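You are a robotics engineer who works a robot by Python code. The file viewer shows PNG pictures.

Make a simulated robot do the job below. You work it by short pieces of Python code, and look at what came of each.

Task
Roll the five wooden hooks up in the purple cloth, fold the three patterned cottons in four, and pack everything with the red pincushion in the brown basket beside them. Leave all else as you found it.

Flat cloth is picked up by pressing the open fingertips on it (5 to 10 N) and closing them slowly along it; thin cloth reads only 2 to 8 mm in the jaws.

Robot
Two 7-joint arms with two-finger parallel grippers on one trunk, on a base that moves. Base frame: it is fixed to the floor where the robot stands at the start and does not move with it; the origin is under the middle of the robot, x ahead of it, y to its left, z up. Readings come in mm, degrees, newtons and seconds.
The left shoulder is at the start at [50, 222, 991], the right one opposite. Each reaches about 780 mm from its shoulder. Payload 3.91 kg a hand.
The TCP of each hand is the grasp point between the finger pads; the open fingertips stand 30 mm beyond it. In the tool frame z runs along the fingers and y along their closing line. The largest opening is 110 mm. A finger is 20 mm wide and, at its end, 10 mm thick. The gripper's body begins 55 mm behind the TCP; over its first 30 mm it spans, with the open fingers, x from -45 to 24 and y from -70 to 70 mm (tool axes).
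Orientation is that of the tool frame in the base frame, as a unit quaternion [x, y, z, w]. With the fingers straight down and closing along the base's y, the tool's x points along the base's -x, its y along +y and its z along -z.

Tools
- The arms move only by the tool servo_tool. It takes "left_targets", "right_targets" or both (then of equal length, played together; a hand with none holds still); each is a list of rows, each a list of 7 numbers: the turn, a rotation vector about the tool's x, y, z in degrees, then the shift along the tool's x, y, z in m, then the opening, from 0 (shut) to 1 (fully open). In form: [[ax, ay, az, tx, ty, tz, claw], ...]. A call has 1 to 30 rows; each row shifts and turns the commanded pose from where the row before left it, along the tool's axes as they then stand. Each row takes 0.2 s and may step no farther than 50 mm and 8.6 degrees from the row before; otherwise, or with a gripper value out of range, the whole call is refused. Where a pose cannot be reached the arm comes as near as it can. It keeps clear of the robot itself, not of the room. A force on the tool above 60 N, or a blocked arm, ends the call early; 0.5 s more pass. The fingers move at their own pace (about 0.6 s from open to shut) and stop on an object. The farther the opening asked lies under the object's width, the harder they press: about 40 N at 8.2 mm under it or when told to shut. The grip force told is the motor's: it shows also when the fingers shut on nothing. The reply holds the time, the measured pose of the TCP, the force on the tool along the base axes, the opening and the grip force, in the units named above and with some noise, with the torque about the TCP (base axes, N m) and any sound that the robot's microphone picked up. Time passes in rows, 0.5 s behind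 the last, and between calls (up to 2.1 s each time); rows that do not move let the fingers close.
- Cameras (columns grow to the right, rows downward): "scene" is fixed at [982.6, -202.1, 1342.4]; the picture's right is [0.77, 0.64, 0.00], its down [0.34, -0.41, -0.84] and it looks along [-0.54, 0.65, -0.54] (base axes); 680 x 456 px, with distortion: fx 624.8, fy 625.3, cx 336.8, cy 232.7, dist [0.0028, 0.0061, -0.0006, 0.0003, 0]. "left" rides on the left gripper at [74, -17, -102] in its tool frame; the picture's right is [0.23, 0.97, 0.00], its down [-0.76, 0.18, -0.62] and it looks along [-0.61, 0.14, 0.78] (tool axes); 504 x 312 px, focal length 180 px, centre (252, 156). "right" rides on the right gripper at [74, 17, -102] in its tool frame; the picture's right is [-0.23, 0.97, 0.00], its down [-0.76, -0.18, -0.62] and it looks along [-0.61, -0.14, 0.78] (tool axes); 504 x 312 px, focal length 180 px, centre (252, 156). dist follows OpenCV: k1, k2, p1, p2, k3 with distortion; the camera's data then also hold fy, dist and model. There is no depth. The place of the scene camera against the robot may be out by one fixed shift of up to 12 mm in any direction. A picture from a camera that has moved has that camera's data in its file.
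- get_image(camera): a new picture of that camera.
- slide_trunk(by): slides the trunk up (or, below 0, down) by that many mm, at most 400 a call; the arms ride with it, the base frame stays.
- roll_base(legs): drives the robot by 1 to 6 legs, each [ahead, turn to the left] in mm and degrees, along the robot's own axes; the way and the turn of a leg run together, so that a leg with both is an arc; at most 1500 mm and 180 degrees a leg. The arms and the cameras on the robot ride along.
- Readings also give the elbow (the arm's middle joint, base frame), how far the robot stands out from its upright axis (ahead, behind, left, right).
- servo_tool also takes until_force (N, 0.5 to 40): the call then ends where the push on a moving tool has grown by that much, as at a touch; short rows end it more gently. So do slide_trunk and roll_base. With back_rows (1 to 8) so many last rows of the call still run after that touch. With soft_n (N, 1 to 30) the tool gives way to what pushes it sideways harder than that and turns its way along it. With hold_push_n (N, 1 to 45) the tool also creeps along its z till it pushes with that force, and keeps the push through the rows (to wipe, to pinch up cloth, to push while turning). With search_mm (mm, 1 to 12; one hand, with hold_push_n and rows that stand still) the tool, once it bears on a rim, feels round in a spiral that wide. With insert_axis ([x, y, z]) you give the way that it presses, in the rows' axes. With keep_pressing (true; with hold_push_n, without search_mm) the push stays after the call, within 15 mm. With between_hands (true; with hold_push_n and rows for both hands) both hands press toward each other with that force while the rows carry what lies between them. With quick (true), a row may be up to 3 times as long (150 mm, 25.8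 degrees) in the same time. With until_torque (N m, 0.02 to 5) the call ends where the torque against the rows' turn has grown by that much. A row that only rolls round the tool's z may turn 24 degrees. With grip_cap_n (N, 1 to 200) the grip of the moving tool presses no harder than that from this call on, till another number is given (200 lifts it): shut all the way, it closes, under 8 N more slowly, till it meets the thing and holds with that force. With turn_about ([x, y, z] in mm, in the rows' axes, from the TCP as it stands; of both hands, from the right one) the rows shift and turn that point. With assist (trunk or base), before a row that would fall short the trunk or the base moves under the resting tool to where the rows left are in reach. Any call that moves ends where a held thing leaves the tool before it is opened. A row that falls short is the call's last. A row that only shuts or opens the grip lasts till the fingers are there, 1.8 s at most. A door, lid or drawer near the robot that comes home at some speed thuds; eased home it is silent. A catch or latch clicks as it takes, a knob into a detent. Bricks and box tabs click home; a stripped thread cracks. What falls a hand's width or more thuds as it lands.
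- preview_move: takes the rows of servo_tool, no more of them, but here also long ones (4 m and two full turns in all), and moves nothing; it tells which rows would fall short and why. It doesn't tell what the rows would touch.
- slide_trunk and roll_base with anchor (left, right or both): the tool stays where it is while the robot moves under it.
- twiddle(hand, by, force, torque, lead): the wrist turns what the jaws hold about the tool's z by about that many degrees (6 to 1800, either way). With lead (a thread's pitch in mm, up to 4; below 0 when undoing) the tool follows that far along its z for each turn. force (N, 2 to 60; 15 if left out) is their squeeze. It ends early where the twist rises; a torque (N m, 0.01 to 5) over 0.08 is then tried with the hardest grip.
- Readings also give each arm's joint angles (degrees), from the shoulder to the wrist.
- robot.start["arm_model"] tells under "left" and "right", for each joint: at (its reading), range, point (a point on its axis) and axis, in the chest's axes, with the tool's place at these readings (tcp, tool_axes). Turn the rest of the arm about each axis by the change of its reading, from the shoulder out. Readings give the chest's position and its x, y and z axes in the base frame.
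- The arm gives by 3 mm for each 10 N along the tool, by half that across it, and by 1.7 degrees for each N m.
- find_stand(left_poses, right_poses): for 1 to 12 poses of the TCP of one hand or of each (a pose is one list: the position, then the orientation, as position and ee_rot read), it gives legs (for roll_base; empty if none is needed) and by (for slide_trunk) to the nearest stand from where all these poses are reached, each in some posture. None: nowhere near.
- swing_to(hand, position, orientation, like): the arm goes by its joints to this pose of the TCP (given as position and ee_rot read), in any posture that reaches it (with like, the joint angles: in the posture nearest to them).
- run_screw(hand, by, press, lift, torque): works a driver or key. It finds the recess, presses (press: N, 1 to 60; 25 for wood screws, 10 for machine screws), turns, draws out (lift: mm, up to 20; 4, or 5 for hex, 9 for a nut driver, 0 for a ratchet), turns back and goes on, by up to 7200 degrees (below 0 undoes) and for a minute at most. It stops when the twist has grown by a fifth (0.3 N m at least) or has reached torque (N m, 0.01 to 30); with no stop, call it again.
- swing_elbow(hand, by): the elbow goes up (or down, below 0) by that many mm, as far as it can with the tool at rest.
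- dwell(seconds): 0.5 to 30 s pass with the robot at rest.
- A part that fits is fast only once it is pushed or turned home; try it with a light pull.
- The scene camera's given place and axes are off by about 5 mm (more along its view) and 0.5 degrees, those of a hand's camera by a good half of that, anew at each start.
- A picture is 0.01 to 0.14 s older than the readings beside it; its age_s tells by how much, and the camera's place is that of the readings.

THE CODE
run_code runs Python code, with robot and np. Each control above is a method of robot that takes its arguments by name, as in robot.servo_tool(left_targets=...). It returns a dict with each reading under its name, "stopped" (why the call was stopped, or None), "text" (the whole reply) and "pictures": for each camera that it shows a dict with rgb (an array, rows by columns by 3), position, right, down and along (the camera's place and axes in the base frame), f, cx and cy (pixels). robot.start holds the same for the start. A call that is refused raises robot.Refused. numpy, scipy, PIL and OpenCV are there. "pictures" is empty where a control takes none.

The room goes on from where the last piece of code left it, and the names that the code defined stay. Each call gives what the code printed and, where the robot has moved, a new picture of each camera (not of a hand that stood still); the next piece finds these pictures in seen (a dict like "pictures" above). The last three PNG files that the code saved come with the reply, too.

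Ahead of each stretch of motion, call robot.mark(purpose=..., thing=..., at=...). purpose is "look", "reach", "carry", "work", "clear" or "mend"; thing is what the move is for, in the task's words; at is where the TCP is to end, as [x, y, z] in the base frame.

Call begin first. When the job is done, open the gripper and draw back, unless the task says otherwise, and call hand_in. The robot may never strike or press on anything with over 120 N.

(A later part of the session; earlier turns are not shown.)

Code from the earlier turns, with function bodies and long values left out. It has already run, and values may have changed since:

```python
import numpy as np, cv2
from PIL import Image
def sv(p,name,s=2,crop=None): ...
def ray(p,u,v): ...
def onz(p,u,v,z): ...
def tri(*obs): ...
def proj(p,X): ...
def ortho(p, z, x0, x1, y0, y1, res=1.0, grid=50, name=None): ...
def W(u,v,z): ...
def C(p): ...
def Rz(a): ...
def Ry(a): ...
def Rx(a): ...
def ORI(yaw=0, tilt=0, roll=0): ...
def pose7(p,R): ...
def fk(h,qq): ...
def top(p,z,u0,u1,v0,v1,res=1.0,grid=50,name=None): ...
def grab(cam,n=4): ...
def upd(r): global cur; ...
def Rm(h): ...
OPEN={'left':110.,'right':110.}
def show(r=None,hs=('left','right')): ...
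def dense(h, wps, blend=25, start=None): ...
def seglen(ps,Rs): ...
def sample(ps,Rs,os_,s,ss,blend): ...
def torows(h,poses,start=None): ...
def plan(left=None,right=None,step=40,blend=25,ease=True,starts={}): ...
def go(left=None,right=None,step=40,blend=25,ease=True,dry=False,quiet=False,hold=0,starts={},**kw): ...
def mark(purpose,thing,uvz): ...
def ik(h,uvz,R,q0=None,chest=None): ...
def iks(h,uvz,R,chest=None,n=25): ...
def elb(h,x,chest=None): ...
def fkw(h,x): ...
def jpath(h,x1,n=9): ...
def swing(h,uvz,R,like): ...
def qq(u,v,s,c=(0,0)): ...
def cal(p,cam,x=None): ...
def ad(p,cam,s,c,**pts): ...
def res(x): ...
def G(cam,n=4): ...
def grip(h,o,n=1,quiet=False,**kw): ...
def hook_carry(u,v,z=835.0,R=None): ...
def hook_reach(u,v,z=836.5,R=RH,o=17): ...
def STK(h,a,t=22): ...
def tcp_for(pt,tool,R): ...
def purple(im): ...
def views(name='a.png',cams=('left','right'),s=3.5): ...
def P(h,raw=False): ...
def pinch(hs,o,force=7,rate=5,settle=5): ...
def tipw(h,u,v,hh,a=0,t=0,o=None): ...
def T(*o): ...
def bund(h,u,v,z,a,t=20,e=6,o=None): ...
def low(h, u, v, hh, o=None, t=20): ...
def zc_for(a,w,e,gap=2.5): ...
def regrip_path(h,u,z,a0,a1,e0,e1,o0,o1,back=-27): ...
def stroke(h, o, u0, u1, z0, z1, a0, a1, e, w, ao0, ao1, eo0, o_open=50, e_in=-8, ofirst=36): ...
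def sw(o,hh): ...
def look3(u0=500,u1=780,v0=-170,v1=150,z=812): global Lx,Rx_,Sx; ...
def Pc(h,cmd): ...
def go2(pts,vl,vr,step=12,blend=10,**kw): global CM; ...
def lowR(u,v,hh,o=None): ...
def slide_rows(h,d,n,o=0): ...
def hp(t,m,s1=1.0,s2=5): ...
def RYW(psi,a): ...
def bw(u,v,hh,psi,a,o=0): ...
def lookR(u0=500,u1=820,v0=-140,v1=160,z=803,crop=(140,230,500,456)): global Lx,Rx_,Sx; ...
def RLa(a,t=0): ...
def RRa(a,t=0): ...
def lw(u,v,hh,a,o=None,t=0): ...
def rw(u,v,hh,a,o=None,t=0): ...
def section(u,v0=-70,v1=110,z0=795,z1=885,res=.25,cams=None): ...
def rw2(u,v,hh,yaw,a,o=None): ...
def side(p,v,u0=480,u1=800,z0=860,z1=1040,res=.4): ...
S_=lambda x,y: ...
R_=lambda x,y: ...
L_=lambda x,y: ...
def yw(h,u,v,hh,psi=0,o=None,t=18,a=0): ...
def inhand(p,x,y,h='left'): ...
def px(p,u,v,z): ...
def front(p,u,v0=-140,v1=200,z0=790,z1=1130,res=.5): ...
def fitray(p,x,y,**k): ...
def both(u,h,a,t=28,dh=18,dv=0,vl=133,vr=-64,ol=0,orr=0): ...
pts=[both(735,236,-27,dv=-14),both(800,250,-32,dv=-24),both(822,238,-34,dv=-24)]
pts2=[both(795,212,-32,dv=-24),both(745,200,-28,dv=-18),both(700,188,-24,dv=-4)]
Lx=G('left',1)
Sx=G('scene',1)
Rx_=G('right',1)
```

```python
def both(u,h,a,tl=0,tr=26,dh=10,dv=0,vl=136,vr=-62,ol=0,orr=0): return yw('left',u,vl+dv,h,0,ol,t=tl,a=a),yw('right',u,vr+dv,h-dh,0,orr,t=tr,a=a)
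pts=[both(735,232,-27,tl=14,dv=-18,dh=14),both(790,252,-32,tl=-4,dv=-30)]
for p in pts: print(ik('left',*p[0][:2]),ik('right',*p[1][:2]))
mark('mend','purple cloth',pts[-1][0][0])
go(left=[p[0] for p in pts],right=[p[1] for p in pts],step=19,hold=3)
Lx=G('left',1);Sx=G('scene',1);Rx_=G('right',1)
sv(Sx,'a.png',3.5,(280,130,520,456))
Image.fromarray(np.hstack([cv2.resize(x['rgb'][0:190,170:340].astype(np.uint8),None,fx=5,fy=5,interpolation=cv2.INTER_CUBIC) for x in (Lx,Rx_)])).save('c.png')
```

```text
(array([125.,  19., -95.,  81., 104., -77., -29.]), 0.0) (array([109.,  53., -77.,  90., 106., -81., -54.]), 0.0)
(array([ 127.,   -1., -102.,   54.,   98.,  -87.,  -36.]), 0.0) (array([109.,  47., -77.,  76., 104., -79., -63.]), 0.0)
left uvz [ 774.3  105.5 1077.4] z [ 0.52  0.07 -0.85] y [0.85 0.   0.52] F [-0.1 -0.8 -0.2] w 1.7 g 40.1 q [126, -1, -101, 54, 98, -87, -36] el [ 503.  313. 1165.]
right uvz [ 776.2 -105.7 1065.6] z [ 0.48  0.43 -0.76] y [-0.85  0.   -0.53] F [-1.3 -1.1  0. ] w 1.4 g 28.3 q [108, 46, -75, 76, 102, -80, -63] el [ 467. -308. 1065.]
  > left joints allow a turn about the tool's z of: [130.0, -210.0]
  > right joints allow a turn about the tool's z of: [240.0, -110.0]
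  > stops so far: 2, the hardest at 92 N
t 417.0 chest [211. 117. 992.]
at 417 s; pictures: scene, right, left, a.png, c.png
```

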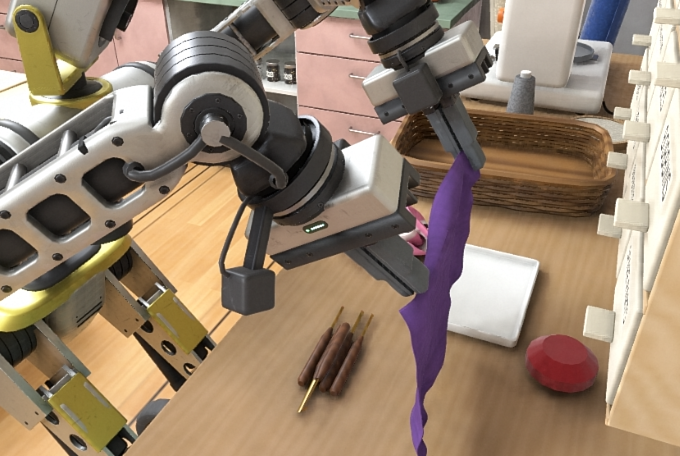

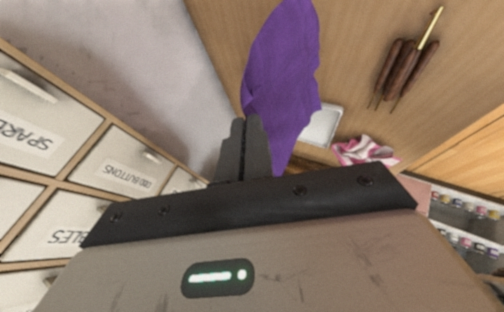

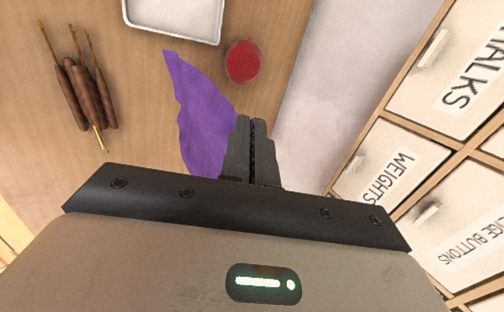

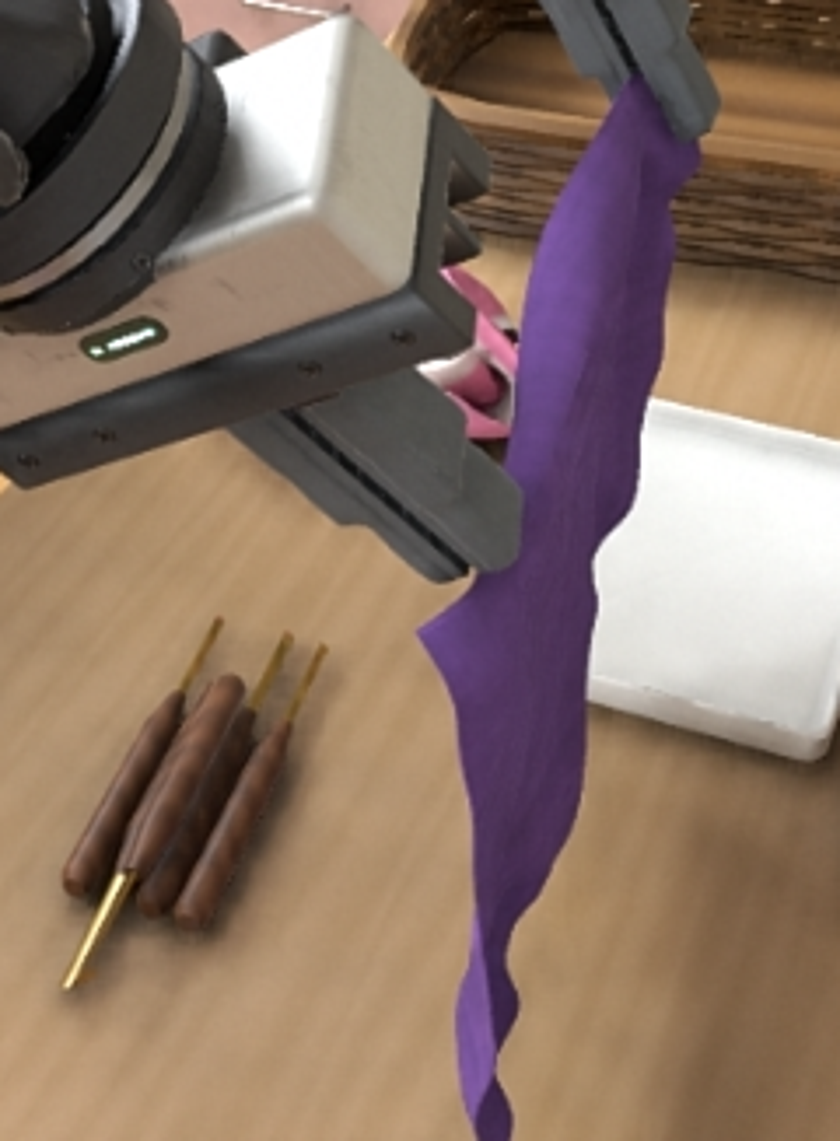

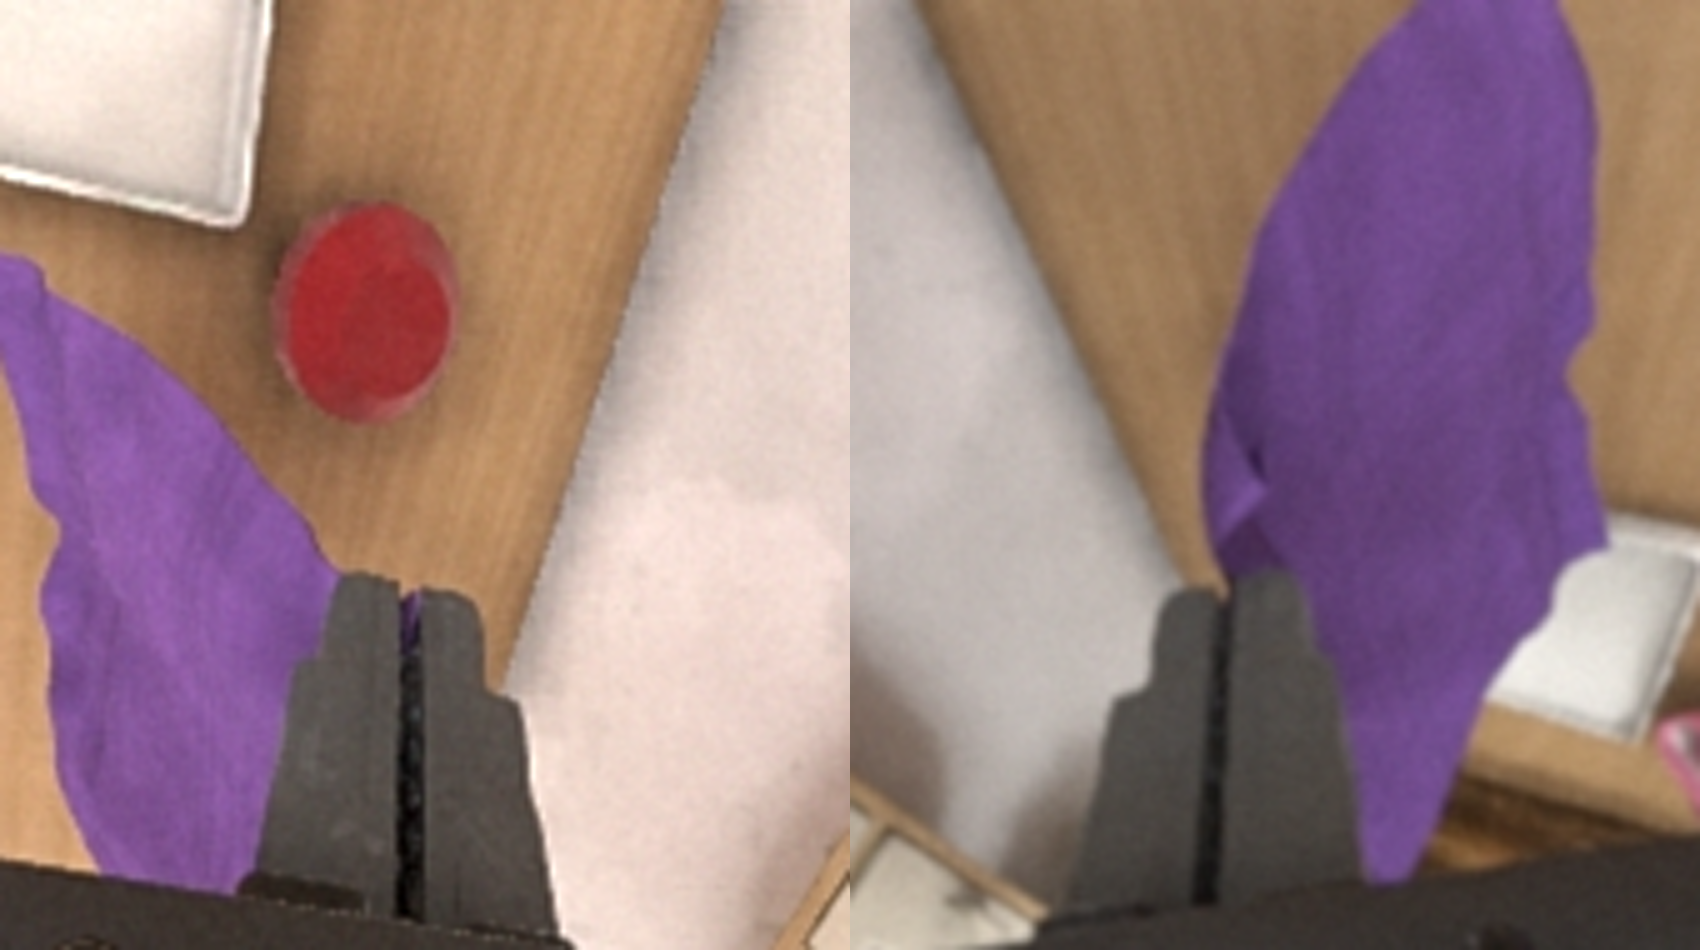

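```python
x,e=T((Lx,162.5,49),(Rx_,321.4,109.2));print(x,e)
pts=[both(775,226,-30,tl=-4,dv=-28),both(742,208,-27,tl=-4,dv=-18),both(700,186,-24,tl=-4,dv=-4)]
if abs(x[2]-826)<15:
    mark('work','purple cloth',pts[-1][0][0])
    go(left=[p[0] for p in pts],right=[p[1] for p in pts],step=15)
    Lx=G('left',1);Sx=G('scene',1);Rx_=G('right',1)
    sv(Sx,'a.png',4,(230,200,500,456))
    Image.fromarray(np.hstack([top(x,803,600,820,-140,190,0.55,20) for x in (Lx,Rx_,Sx)])).save('c.png')
```

```text
[765.  121.5 839.3] [0.1, 0.1]
left uvz [ 687.7  130.5 1014.2] z [ 0.41  0.07 -0.91] y [0.91 0.   0.41] F [ 0.8 -0.5 -0.5] w 1.7 g 39.9 q [128, 12, -101, 86, 102, -87, -19] el [ 498.  382. 1169.]
right uvz [ 688.8  -79.5 1001.4] z [ 0.36  0.44 -0.82] y [-0.91  0.   -0.4 ] F [-1.3 -0.5  0.9] w 1.4 g 28.3 q [104, 57, -77, 102, 105, -78, -47] el [ 430. -346. 1040.]
  > left joints allow a turn about the tool's z of: [150.0, -210.0]
  > right joints allow a turn about the tool's z of: [220.0, -120.0]
  > stops so far: 2, the hardest at 92 N
t 419.7 chest [211. 117. 992.]
at 420 s; pictures: scene, right, left, a.png, c.png
```

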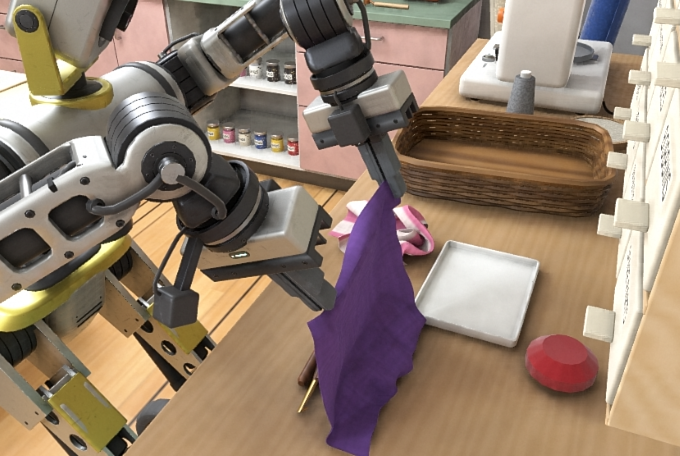

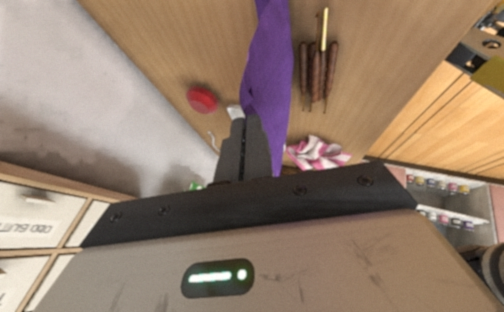

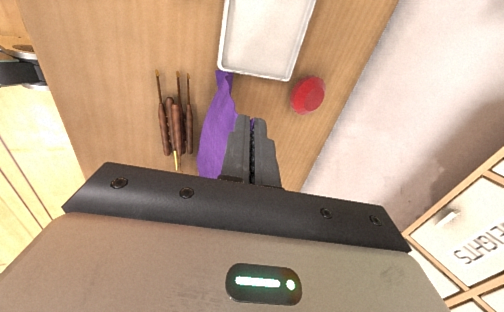

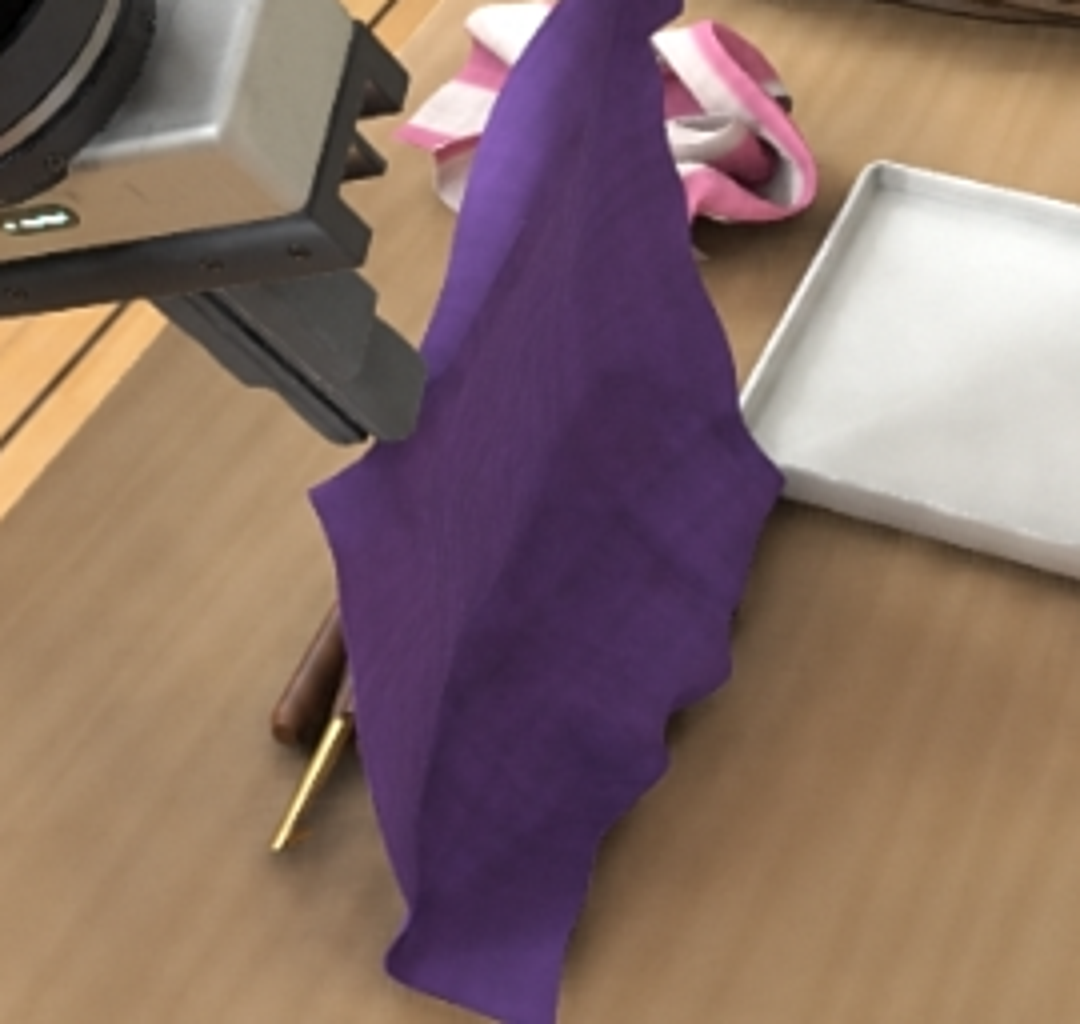

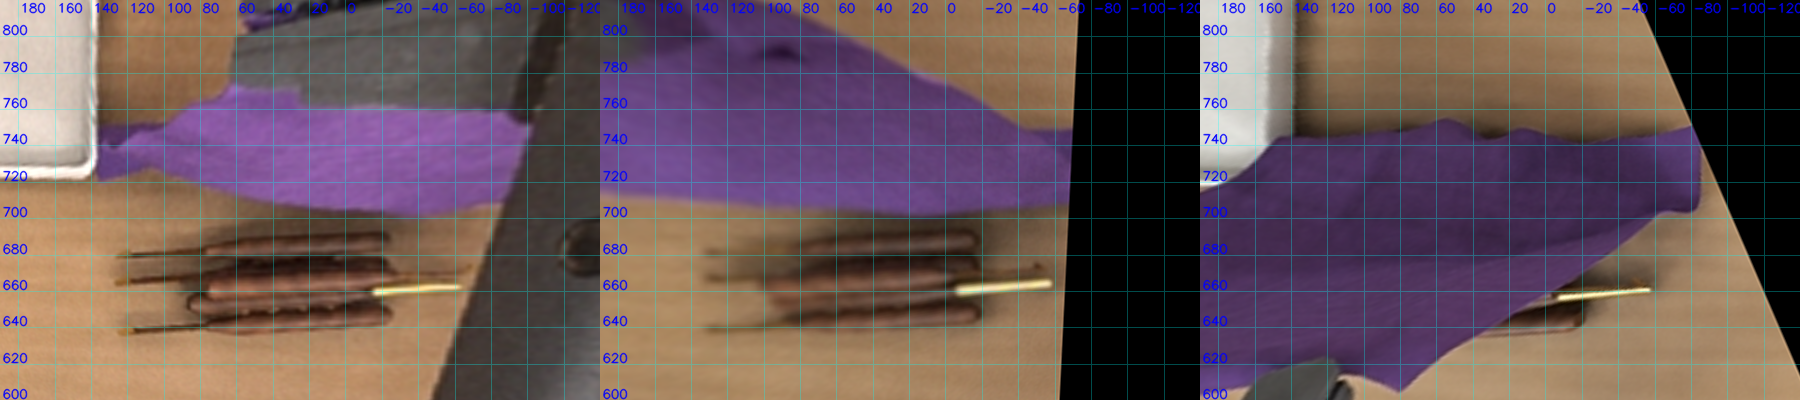

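```python
pts=[both(683,199,-23,tl=-4,dv=-2),both(622,132,-18,tl=-2,dv=0),both(585,90,-12,tl=0,dv=0,dh=14)]
for p in pts: print(ik('left',*p[0][:2]),ik('right',*p[1][:2]))
mark('work','purple cloth',pts[-1][0][0])
go(left=[p[0] for p in pts],right=[p[1] for p in pts],step=15,blend=10)
Lx=G('left',1);Sx=G('scene',1);Rx_=G('right',1)
sv(Sx,'a.png',4,(200,230,470,456))
Image.fromarray(np.hstack([top(x,803,560,780,-140,190,0.55,20) for x in (Lx,Rx_,Sx)])).save('c.png')
```

```text
(array([129.,  13., -99.,  87., 105., -89., -18.]), 0.0) (array([106.,  58., -76., 104., 107., -81., -45.]), 0.0)
(array([ 127.,   18., -100.,  104.,  106.,  -84.,   -6.]), 0.0) (array([101.,  67., -78., 120., 107., -76., -39.]), 0.0)
(array([ 123.,   20., -101.,  112.,  107.,  -80.,   -1.]), 0.0) (array([ 98.,  71., -81., 127., 107., -73., -37.]), 0.0)
left uvz [579.2 135.8 920.6] z [ 0.21  0.   -0.98] y [ 0.98 -0.    0.21] F [ 0.6 -2.2  0.2] w 1.7 g 39.7 q [123, 20, -101, 111, 108, -80, -2] el [ 505.  419. 1145.]
right uvz [578.9 -75.2 902.6] z [ 0.19  0.44 -0.88] y [-0.98 -0.   -0.21] F [ 0.2 -0.9  0.5] w 1.4 g 28.4 q [97, 72, -80, 127, 107, -73, -37] el [ 371. -383. 1009.]
  > left joints allow a turn about the tool's z of: [170.0, -210.0]
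  > right joints allow a turn about the tool's z of: [210.0, -130.0]
  > stops so far: 2, the hardest at 92 N
t 422.9 chest [211. 117. 992.]
at 423 s; pictures: scene, right, left, a.png, c.png
```

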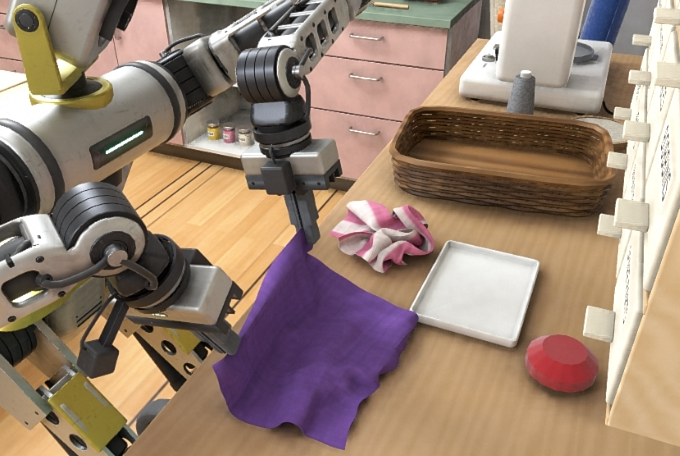

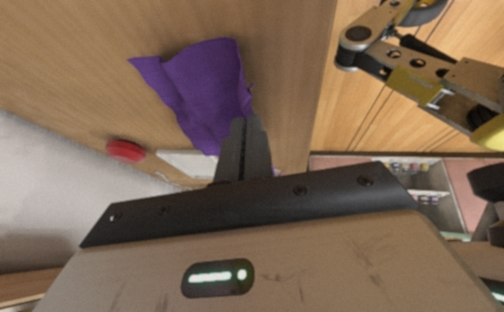

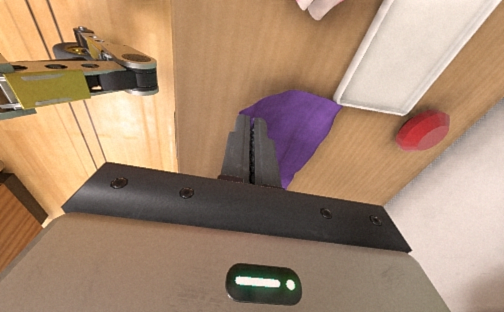

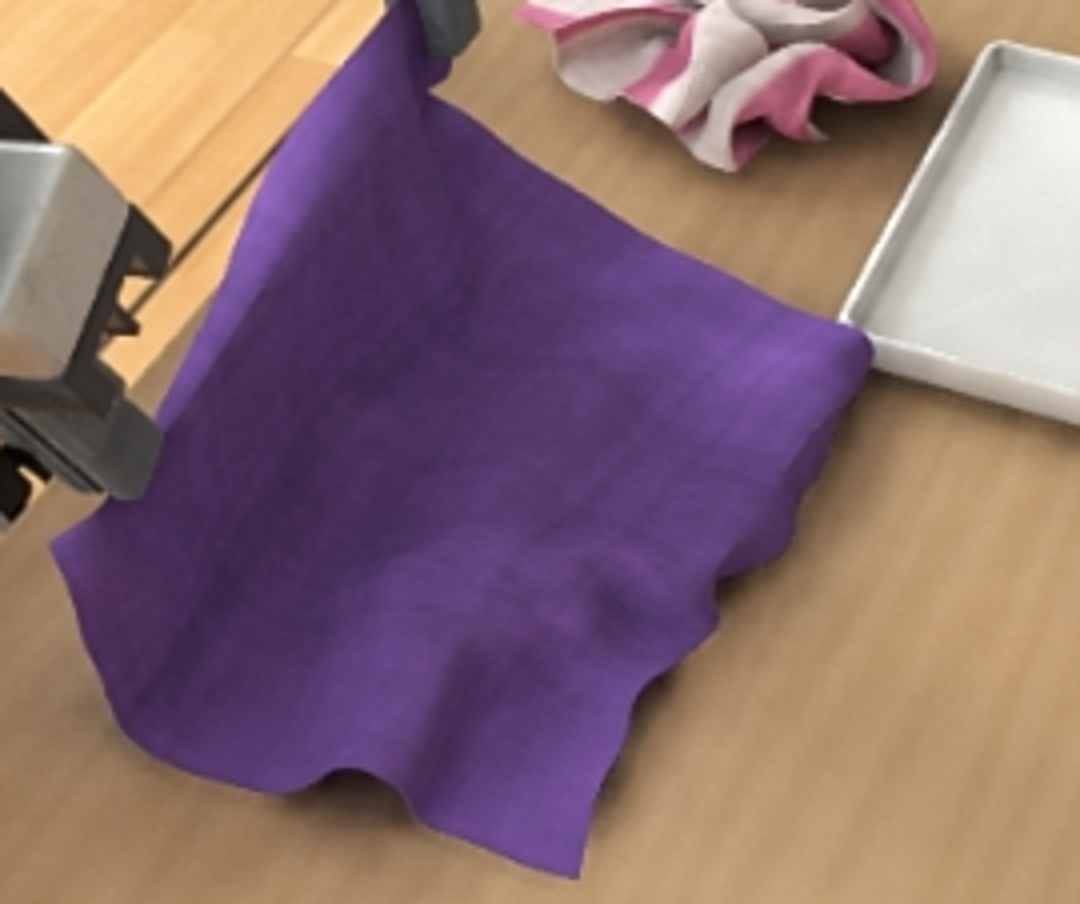

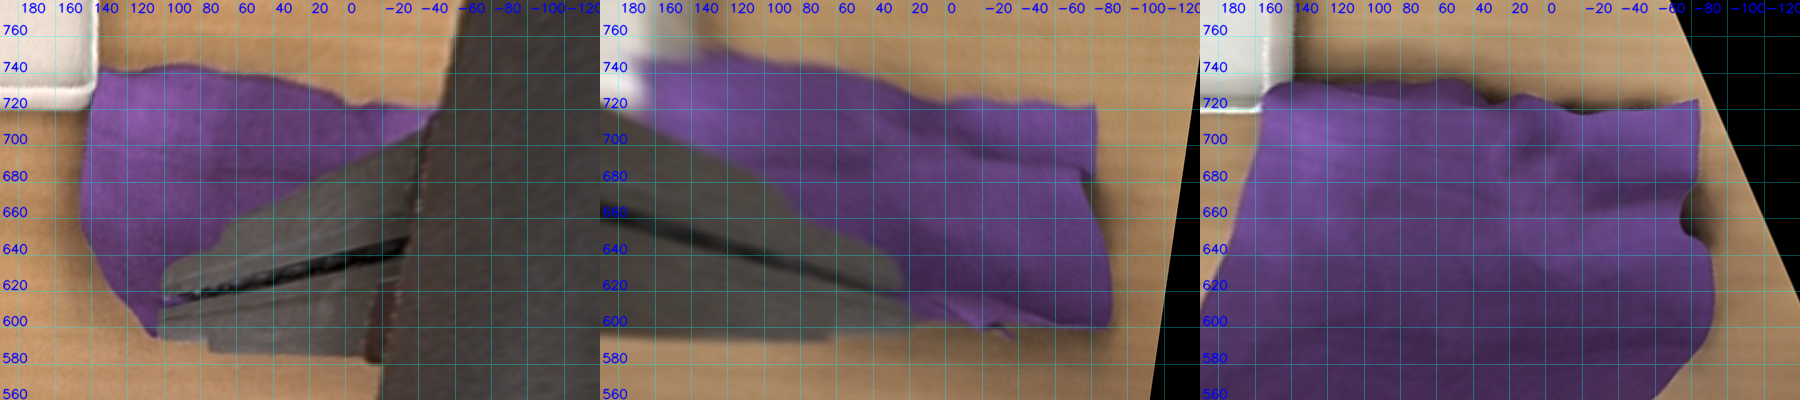

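```python
L=yw('left',538,137,58,0,0,t=3,a=-4);R_=yw('right',545,-62,48,0,0,t=24,a=-2)
print(ik('left',*L[:2]),ik('right',*R_[:2]))
go(left=[L],right=[R_],step=11)
Lx=G('left',1);Sx=G('scene',1);Rx_=G('right',1)
sv(Sx,'a.png',4,(180,230,450,456))
Image.fromarray(np.hstack([top(x,803,540,780,-140,190,0.55,20) for x in (Lx,Rx_,Sx)])).save('c.png')
```

```text
(array([ 119.,   22., -101.,  118.,  110.,  -76.,    2.]), 0.0) (array([ 95.,  72., -83., 129., 110., -77., -33.]), 0.0)
left uvz [536.5 138.7 888.9] z [ 0.07 -0.06 -1.  ] y [1.   0.   0.07] F [-0.5 -0.7  0.5] w 1.7 g 40.0 q [120, 22, -101, 118, 110, -75, 2] el [ 509.  434. 1128.]
right uvz [543.5 -74.5 877. ] z [ 0.03  0.4  -0.91] y [-1.   -0.   -0.03] F [-1.3  0.5 -0.2] w 1.4 g 28.6 q [97, 72, -84, 129, 111, -77, -33] el [ 371. -383. 1007.]
  > left joints allow a turn about the tool's z of: [180.0, -210.0]
  > right joints allow a turn about the tool's z of: [200.0, -140.0]
  > stops so far: 2, the hardest at 92 N
t 424.7 chest [211. 117. 992.]
at 425 s; pictures: scene, right, left, a.png, c.png
```

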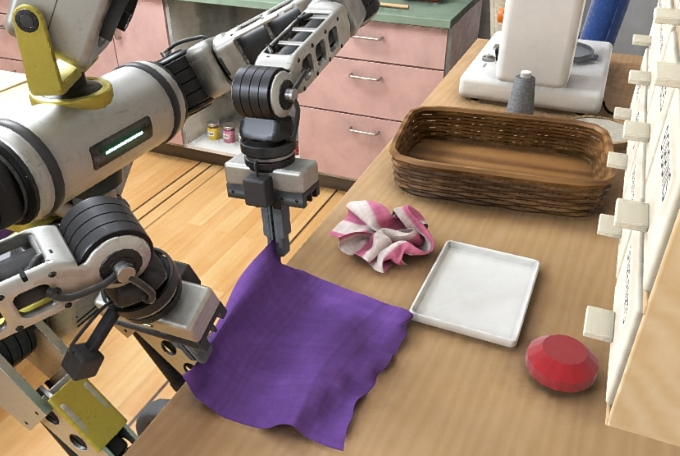

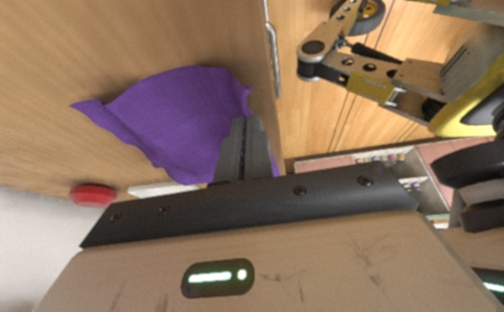

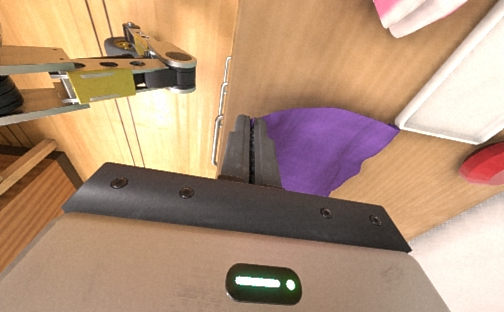

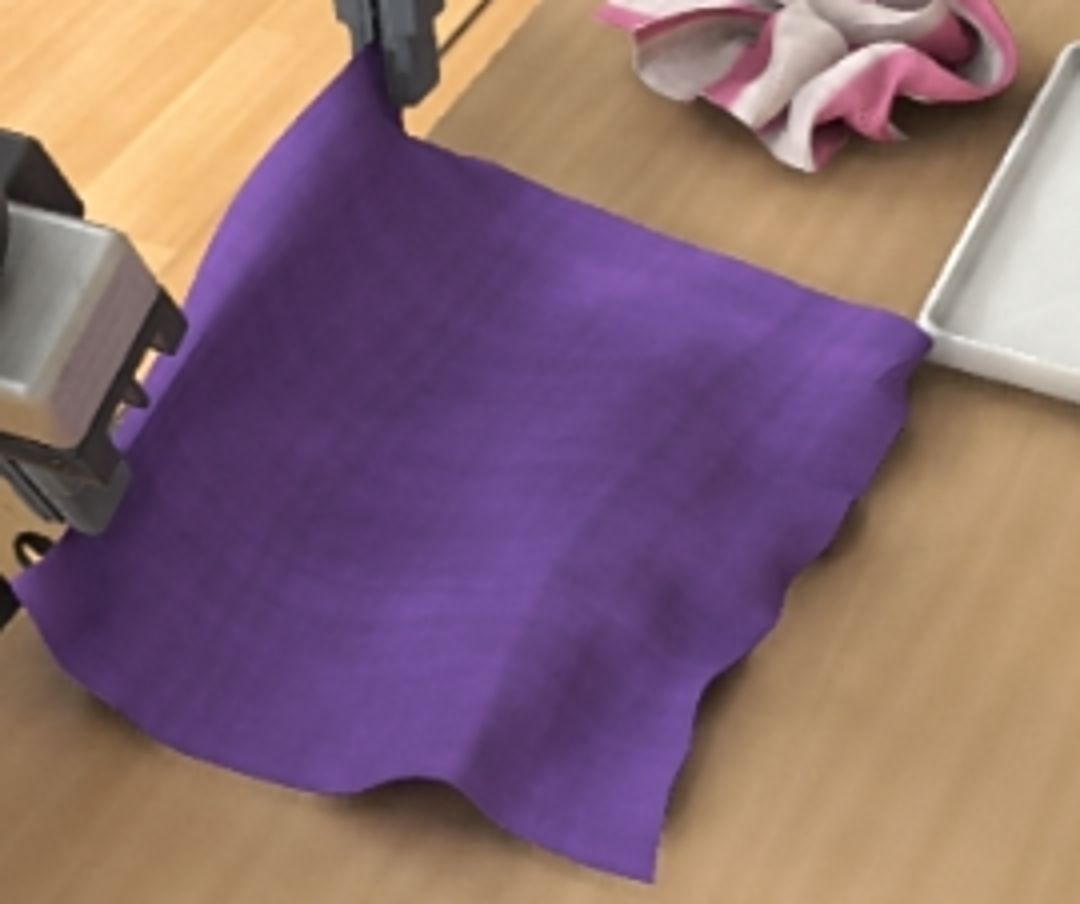

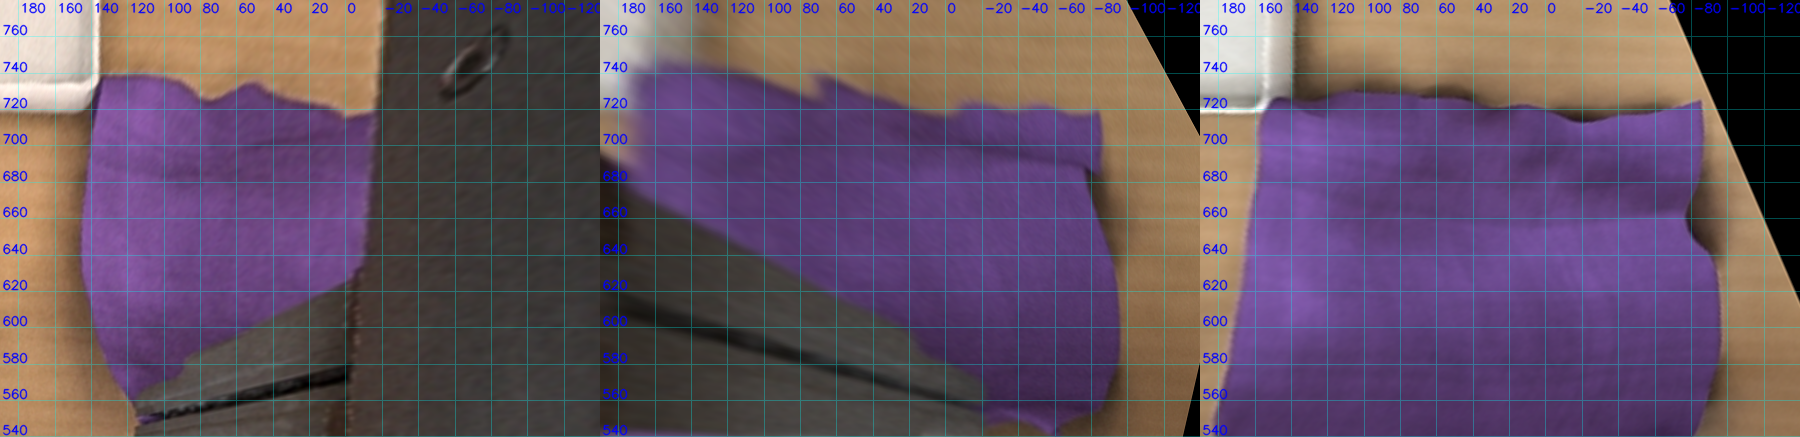

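```python
L=yw('left',512,137,50,0,0,t=3,a=0);R_=yw('right',527,-62,44,0,0,t=24,a=0)
print(ik('left',*L[:2]),ik('right',*R_[:2]))
go(left=[L],right=[R_],step=7,quiet=True)
Sx=G('scene',1);top(Sx,803,500,780,-140,190,0.4,20,'c.png');
```

```text
(array([ 119.,   22., -101.,  121.,  113.,  -75.,    4.]), 0.0) (array([ 96.,  73., -84., 132., 112., -77., -32.]), 0.0)
at 426 s; pictures: scene, right, left, c.png
```

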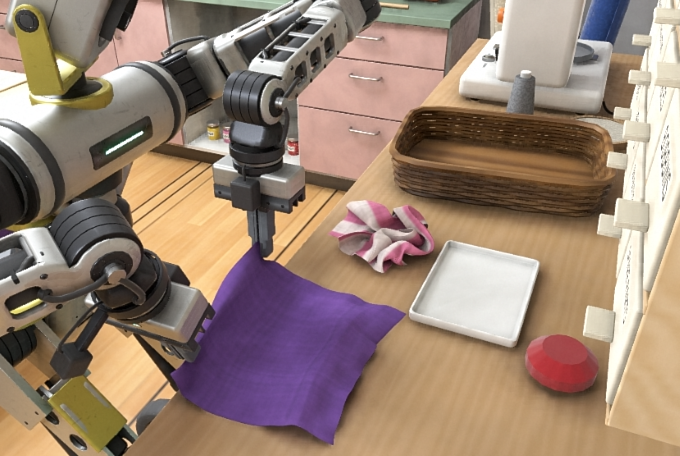

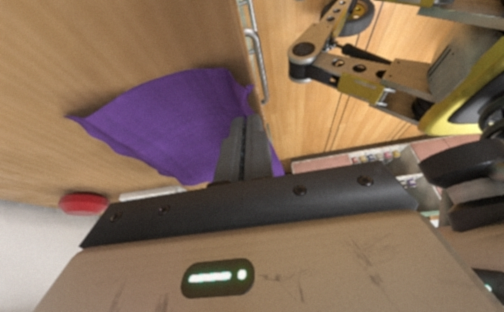

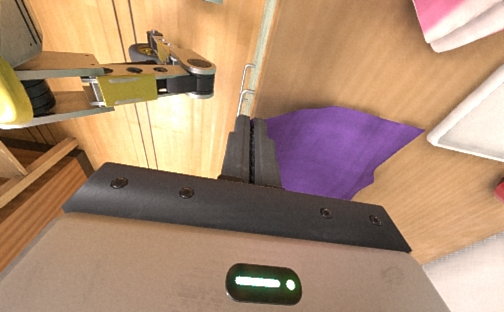

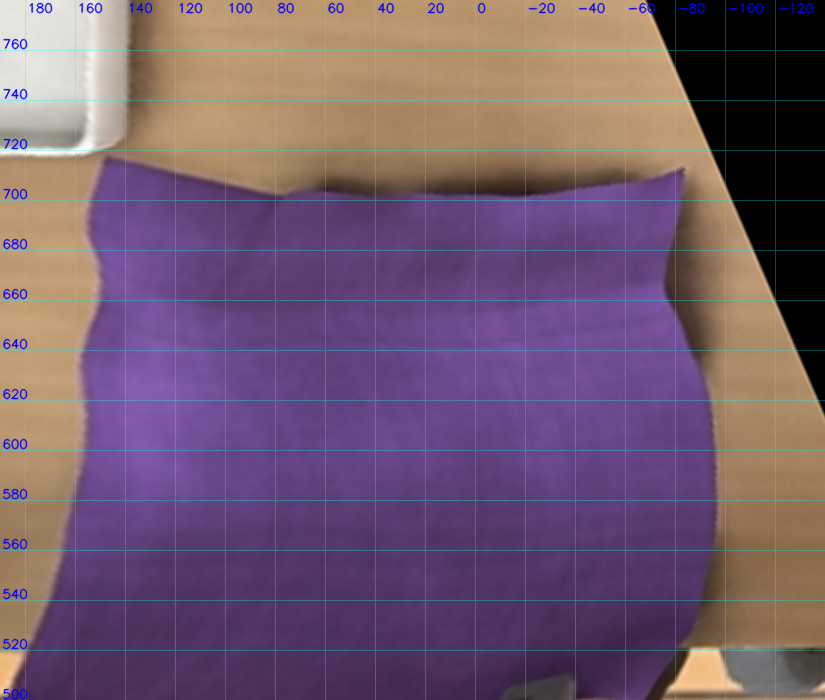

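```python
mark('clear','purple cloth',yw('right',560,-130,110,0,40,t=24)[0])
go(left=[yw('left',518,137,24,0,0,t=3)],right=[yw('right',531,-62,22,0,0,t=24)],step=14,quiet=True)
grip(('left','right'),22,n=2,quiet=True)
WL=yw('left',664,17,50,3,70,t=0)
mark('reach','wooden hooks in the purple cloth',WL[0])
go(left=[yw('left',520,140,62,0,30,t=3),yw('left',600,90,85,2,55,t=0),WL],right=[yw('right',535,-75,62,0,30,t=24),yw('right',570,-140,120,20,45,t=24),yw('right',600,-190,150,40,60,t=24)],step=36)
Lx=G('left');Sx=G('scene')
sv(Sx,'a.png',4,(180,230,450,456));sv(Lx,'b.png',3)
Image.fromarray(np.hstack([top(x,812,560,780,-110,170,0.4,20) for x in (Lx,Sx)])).save('c.png')
```

```text
left uvz [664.3  16.8 880.9] z [-0.    0.01 -1.  ] y [ 1.    0.05 -0.  ] F [-0.9 -1.1 -0.2] w 70.6 g 0.0 q [109, -8, -103, 62, 114, -86, -19] el [ 538.  275. 1083.]
right uvz [ 608.  -199.2  978.1] z [-0.26  0.31 -0.91] y [-0.77 -0.64  0.01] F [-2.5 -0.9 -1.5] w 60.5 g 0.0 q [109, 62, -86, 86, 124, -115, -93] el [ 409. -358. 1044.]
  > left joints allow a turn about the tool's z of: [150.0, -200.0]
  > right joints allow a turn about the tool's z of: [280.0, -80.0]
  > stops so far: 2, the hardest at 92 N
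t 430.7 chest [211. 117. 990.]
at 431 s; pictures: scene, right, left, a.png, b.png, c.png
```

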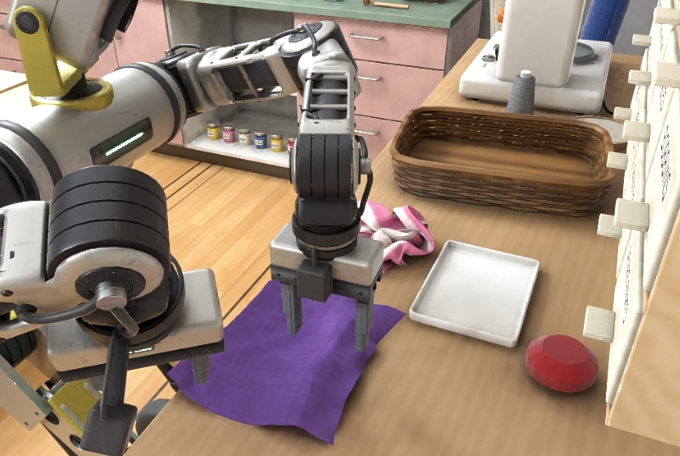

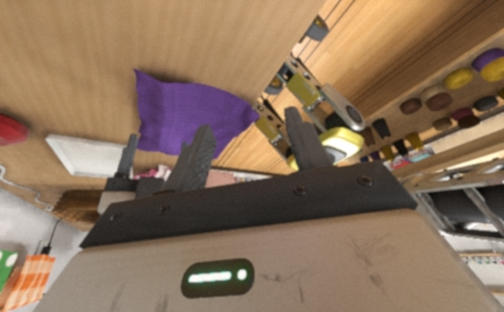

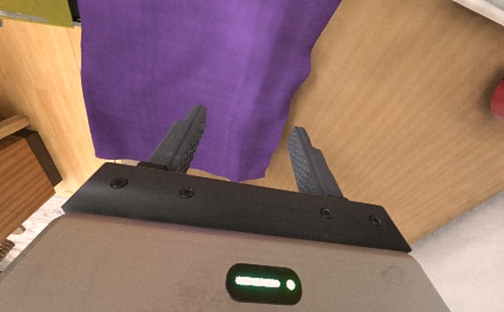

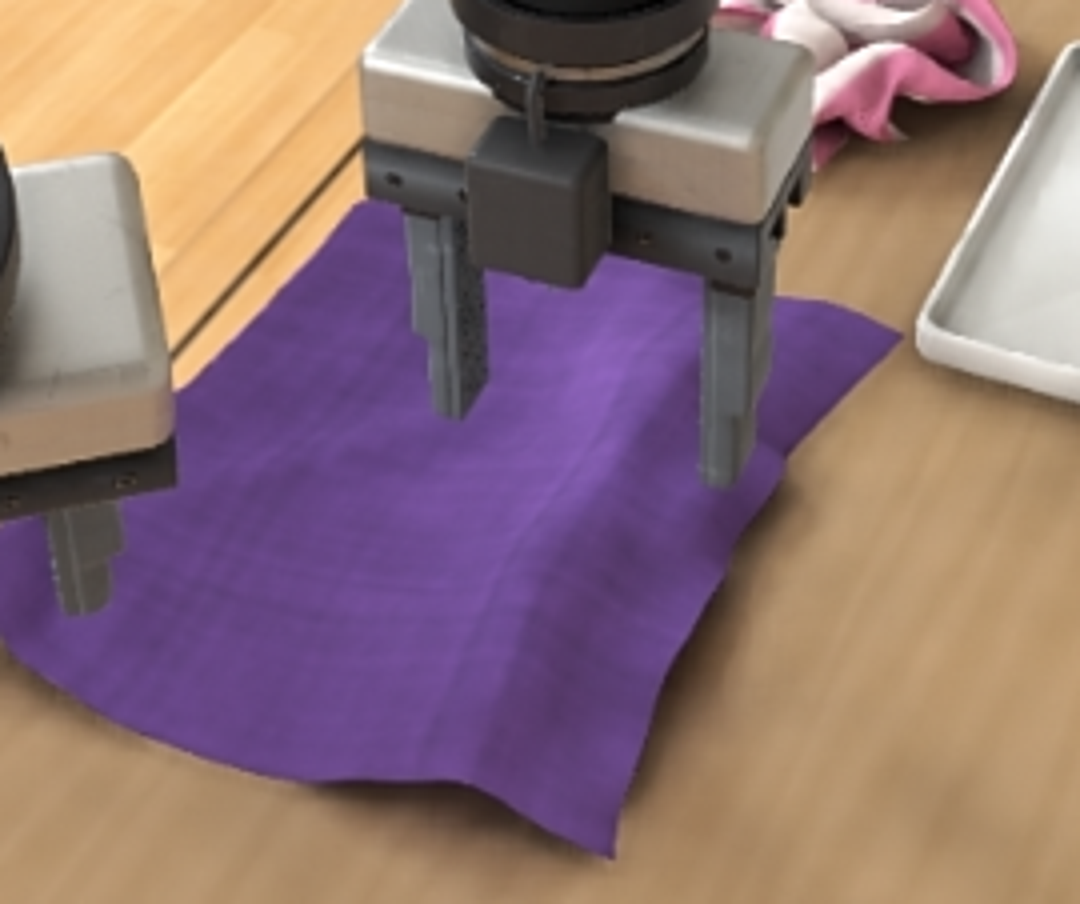

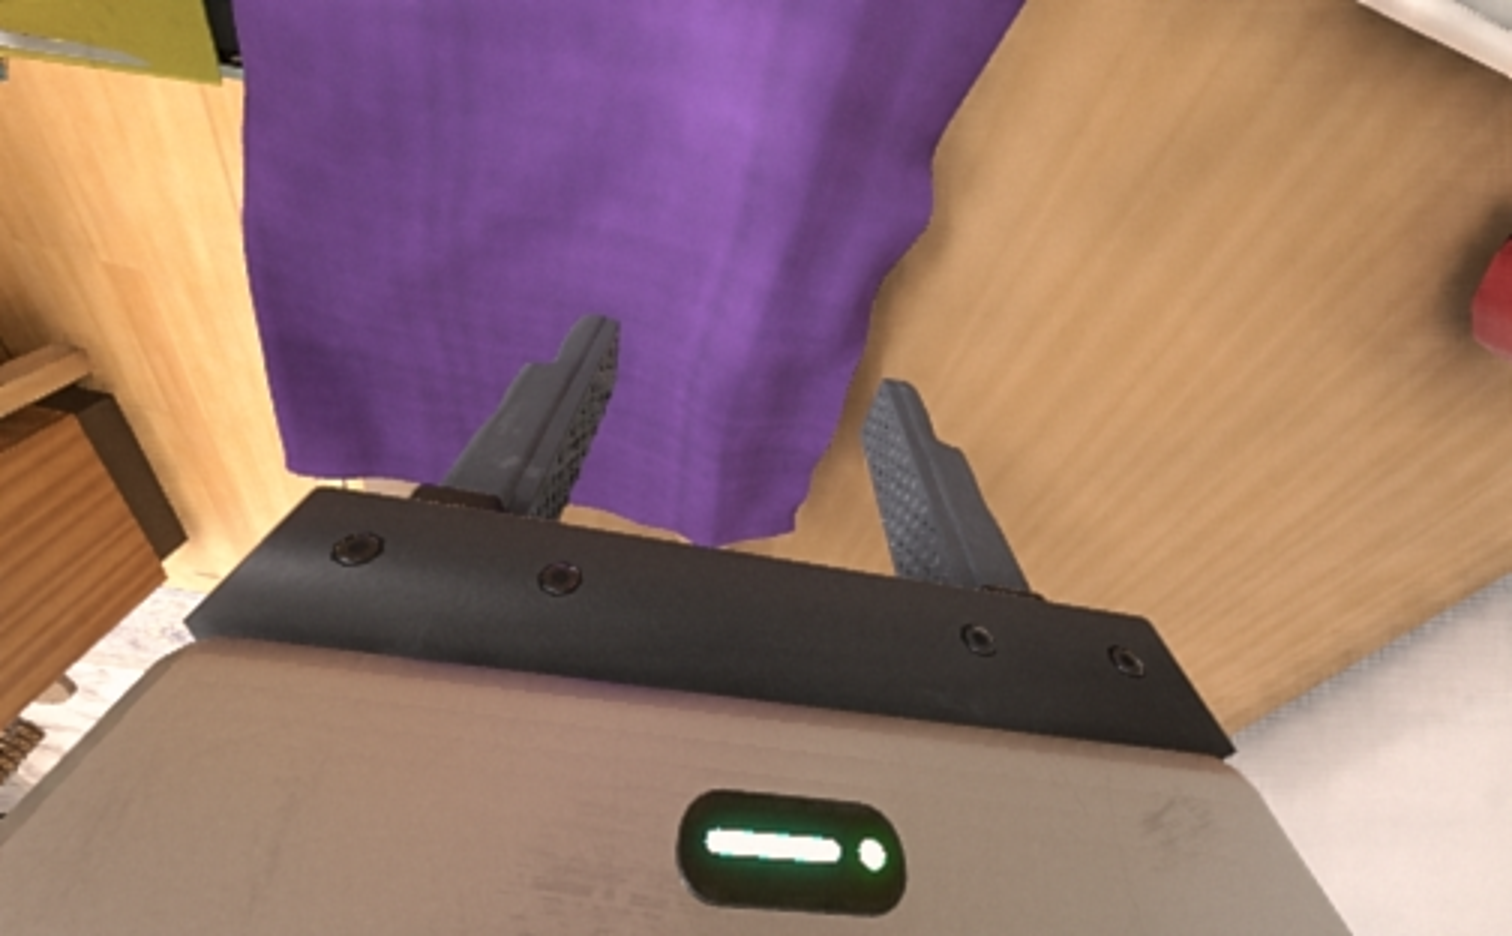

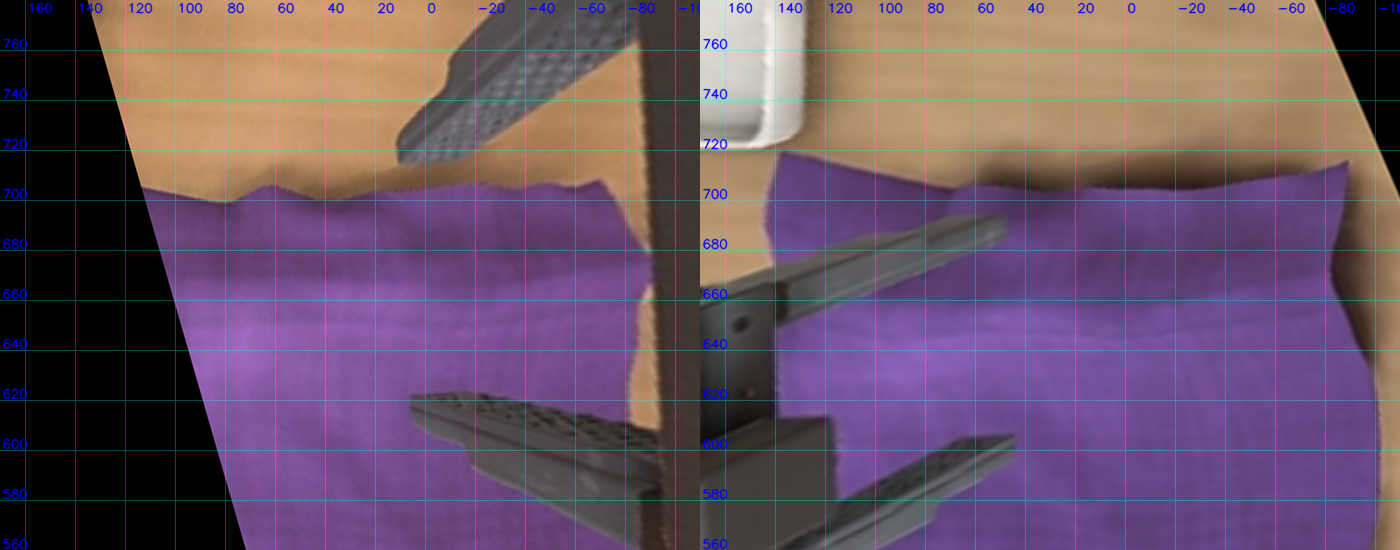

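```python
w=yw('left',661.5,17,2.3,3,74,t=0)
mark('work','wooden hooks in the purple cloth',w[0])
go(left=[yw('left',661.5,17,20,3,74,t=0)],step=18,quiet=True)
r=go(left=[w],step=5,until_force=6,hold=1)
if not r['stopped']:
    seq=[68,62,56,50,45,40,35,30,25,20,12,0,0,0]
    r=upd(robot.servo_tool(left_targets=[[0,0,0,0,0,0,x/110] for x in seq],grip_cap_n=10));OPEN['left']=0;show(r,('left',))
Lx=G('left');Sx=G('scene');Rx_=G('right')
sv(Sx,'a.png',5,(200,260,430,456));sv(Lx,'b.png',3);sv(Rx_,'c.png',6,(100,50,300,200))
```

```text
left uvz [662.   17.2 834.1] z [ 0.01 -0.   -1.  ] y [1.   0.05 0.01] F [-0.5  0.8  2.4] w 73.9 g 0.6 q [105, -8, -106, 66, 111, -80, -17] el [ 545.  279. 1064.]
  > left joints allow a turn about the tool's z of: [150.0, -200.0]
  > stops so far: 2, the hardest at 92 N
t 433.2 chest [211. 117. 992.]
left uvz [661.7  17.  833.7] z [ 0.01 -0.   -1.  ] y [1.   0.05 0.01] F [-1.2  1.   2.5] w 47.6 g 9.1 q [105, -8, -106, 66, 111, -81, -17] el [ 545.  278. 1063.]
  > left joints allow a turn about the tool's z of: [150.0, -200.0]
  > stops so far: 2, the hardest at 92 N
t 441.9 chest [211. 117. 992.]
at 442 s; pictures: scene, left, a.png, b.png, c.png
```

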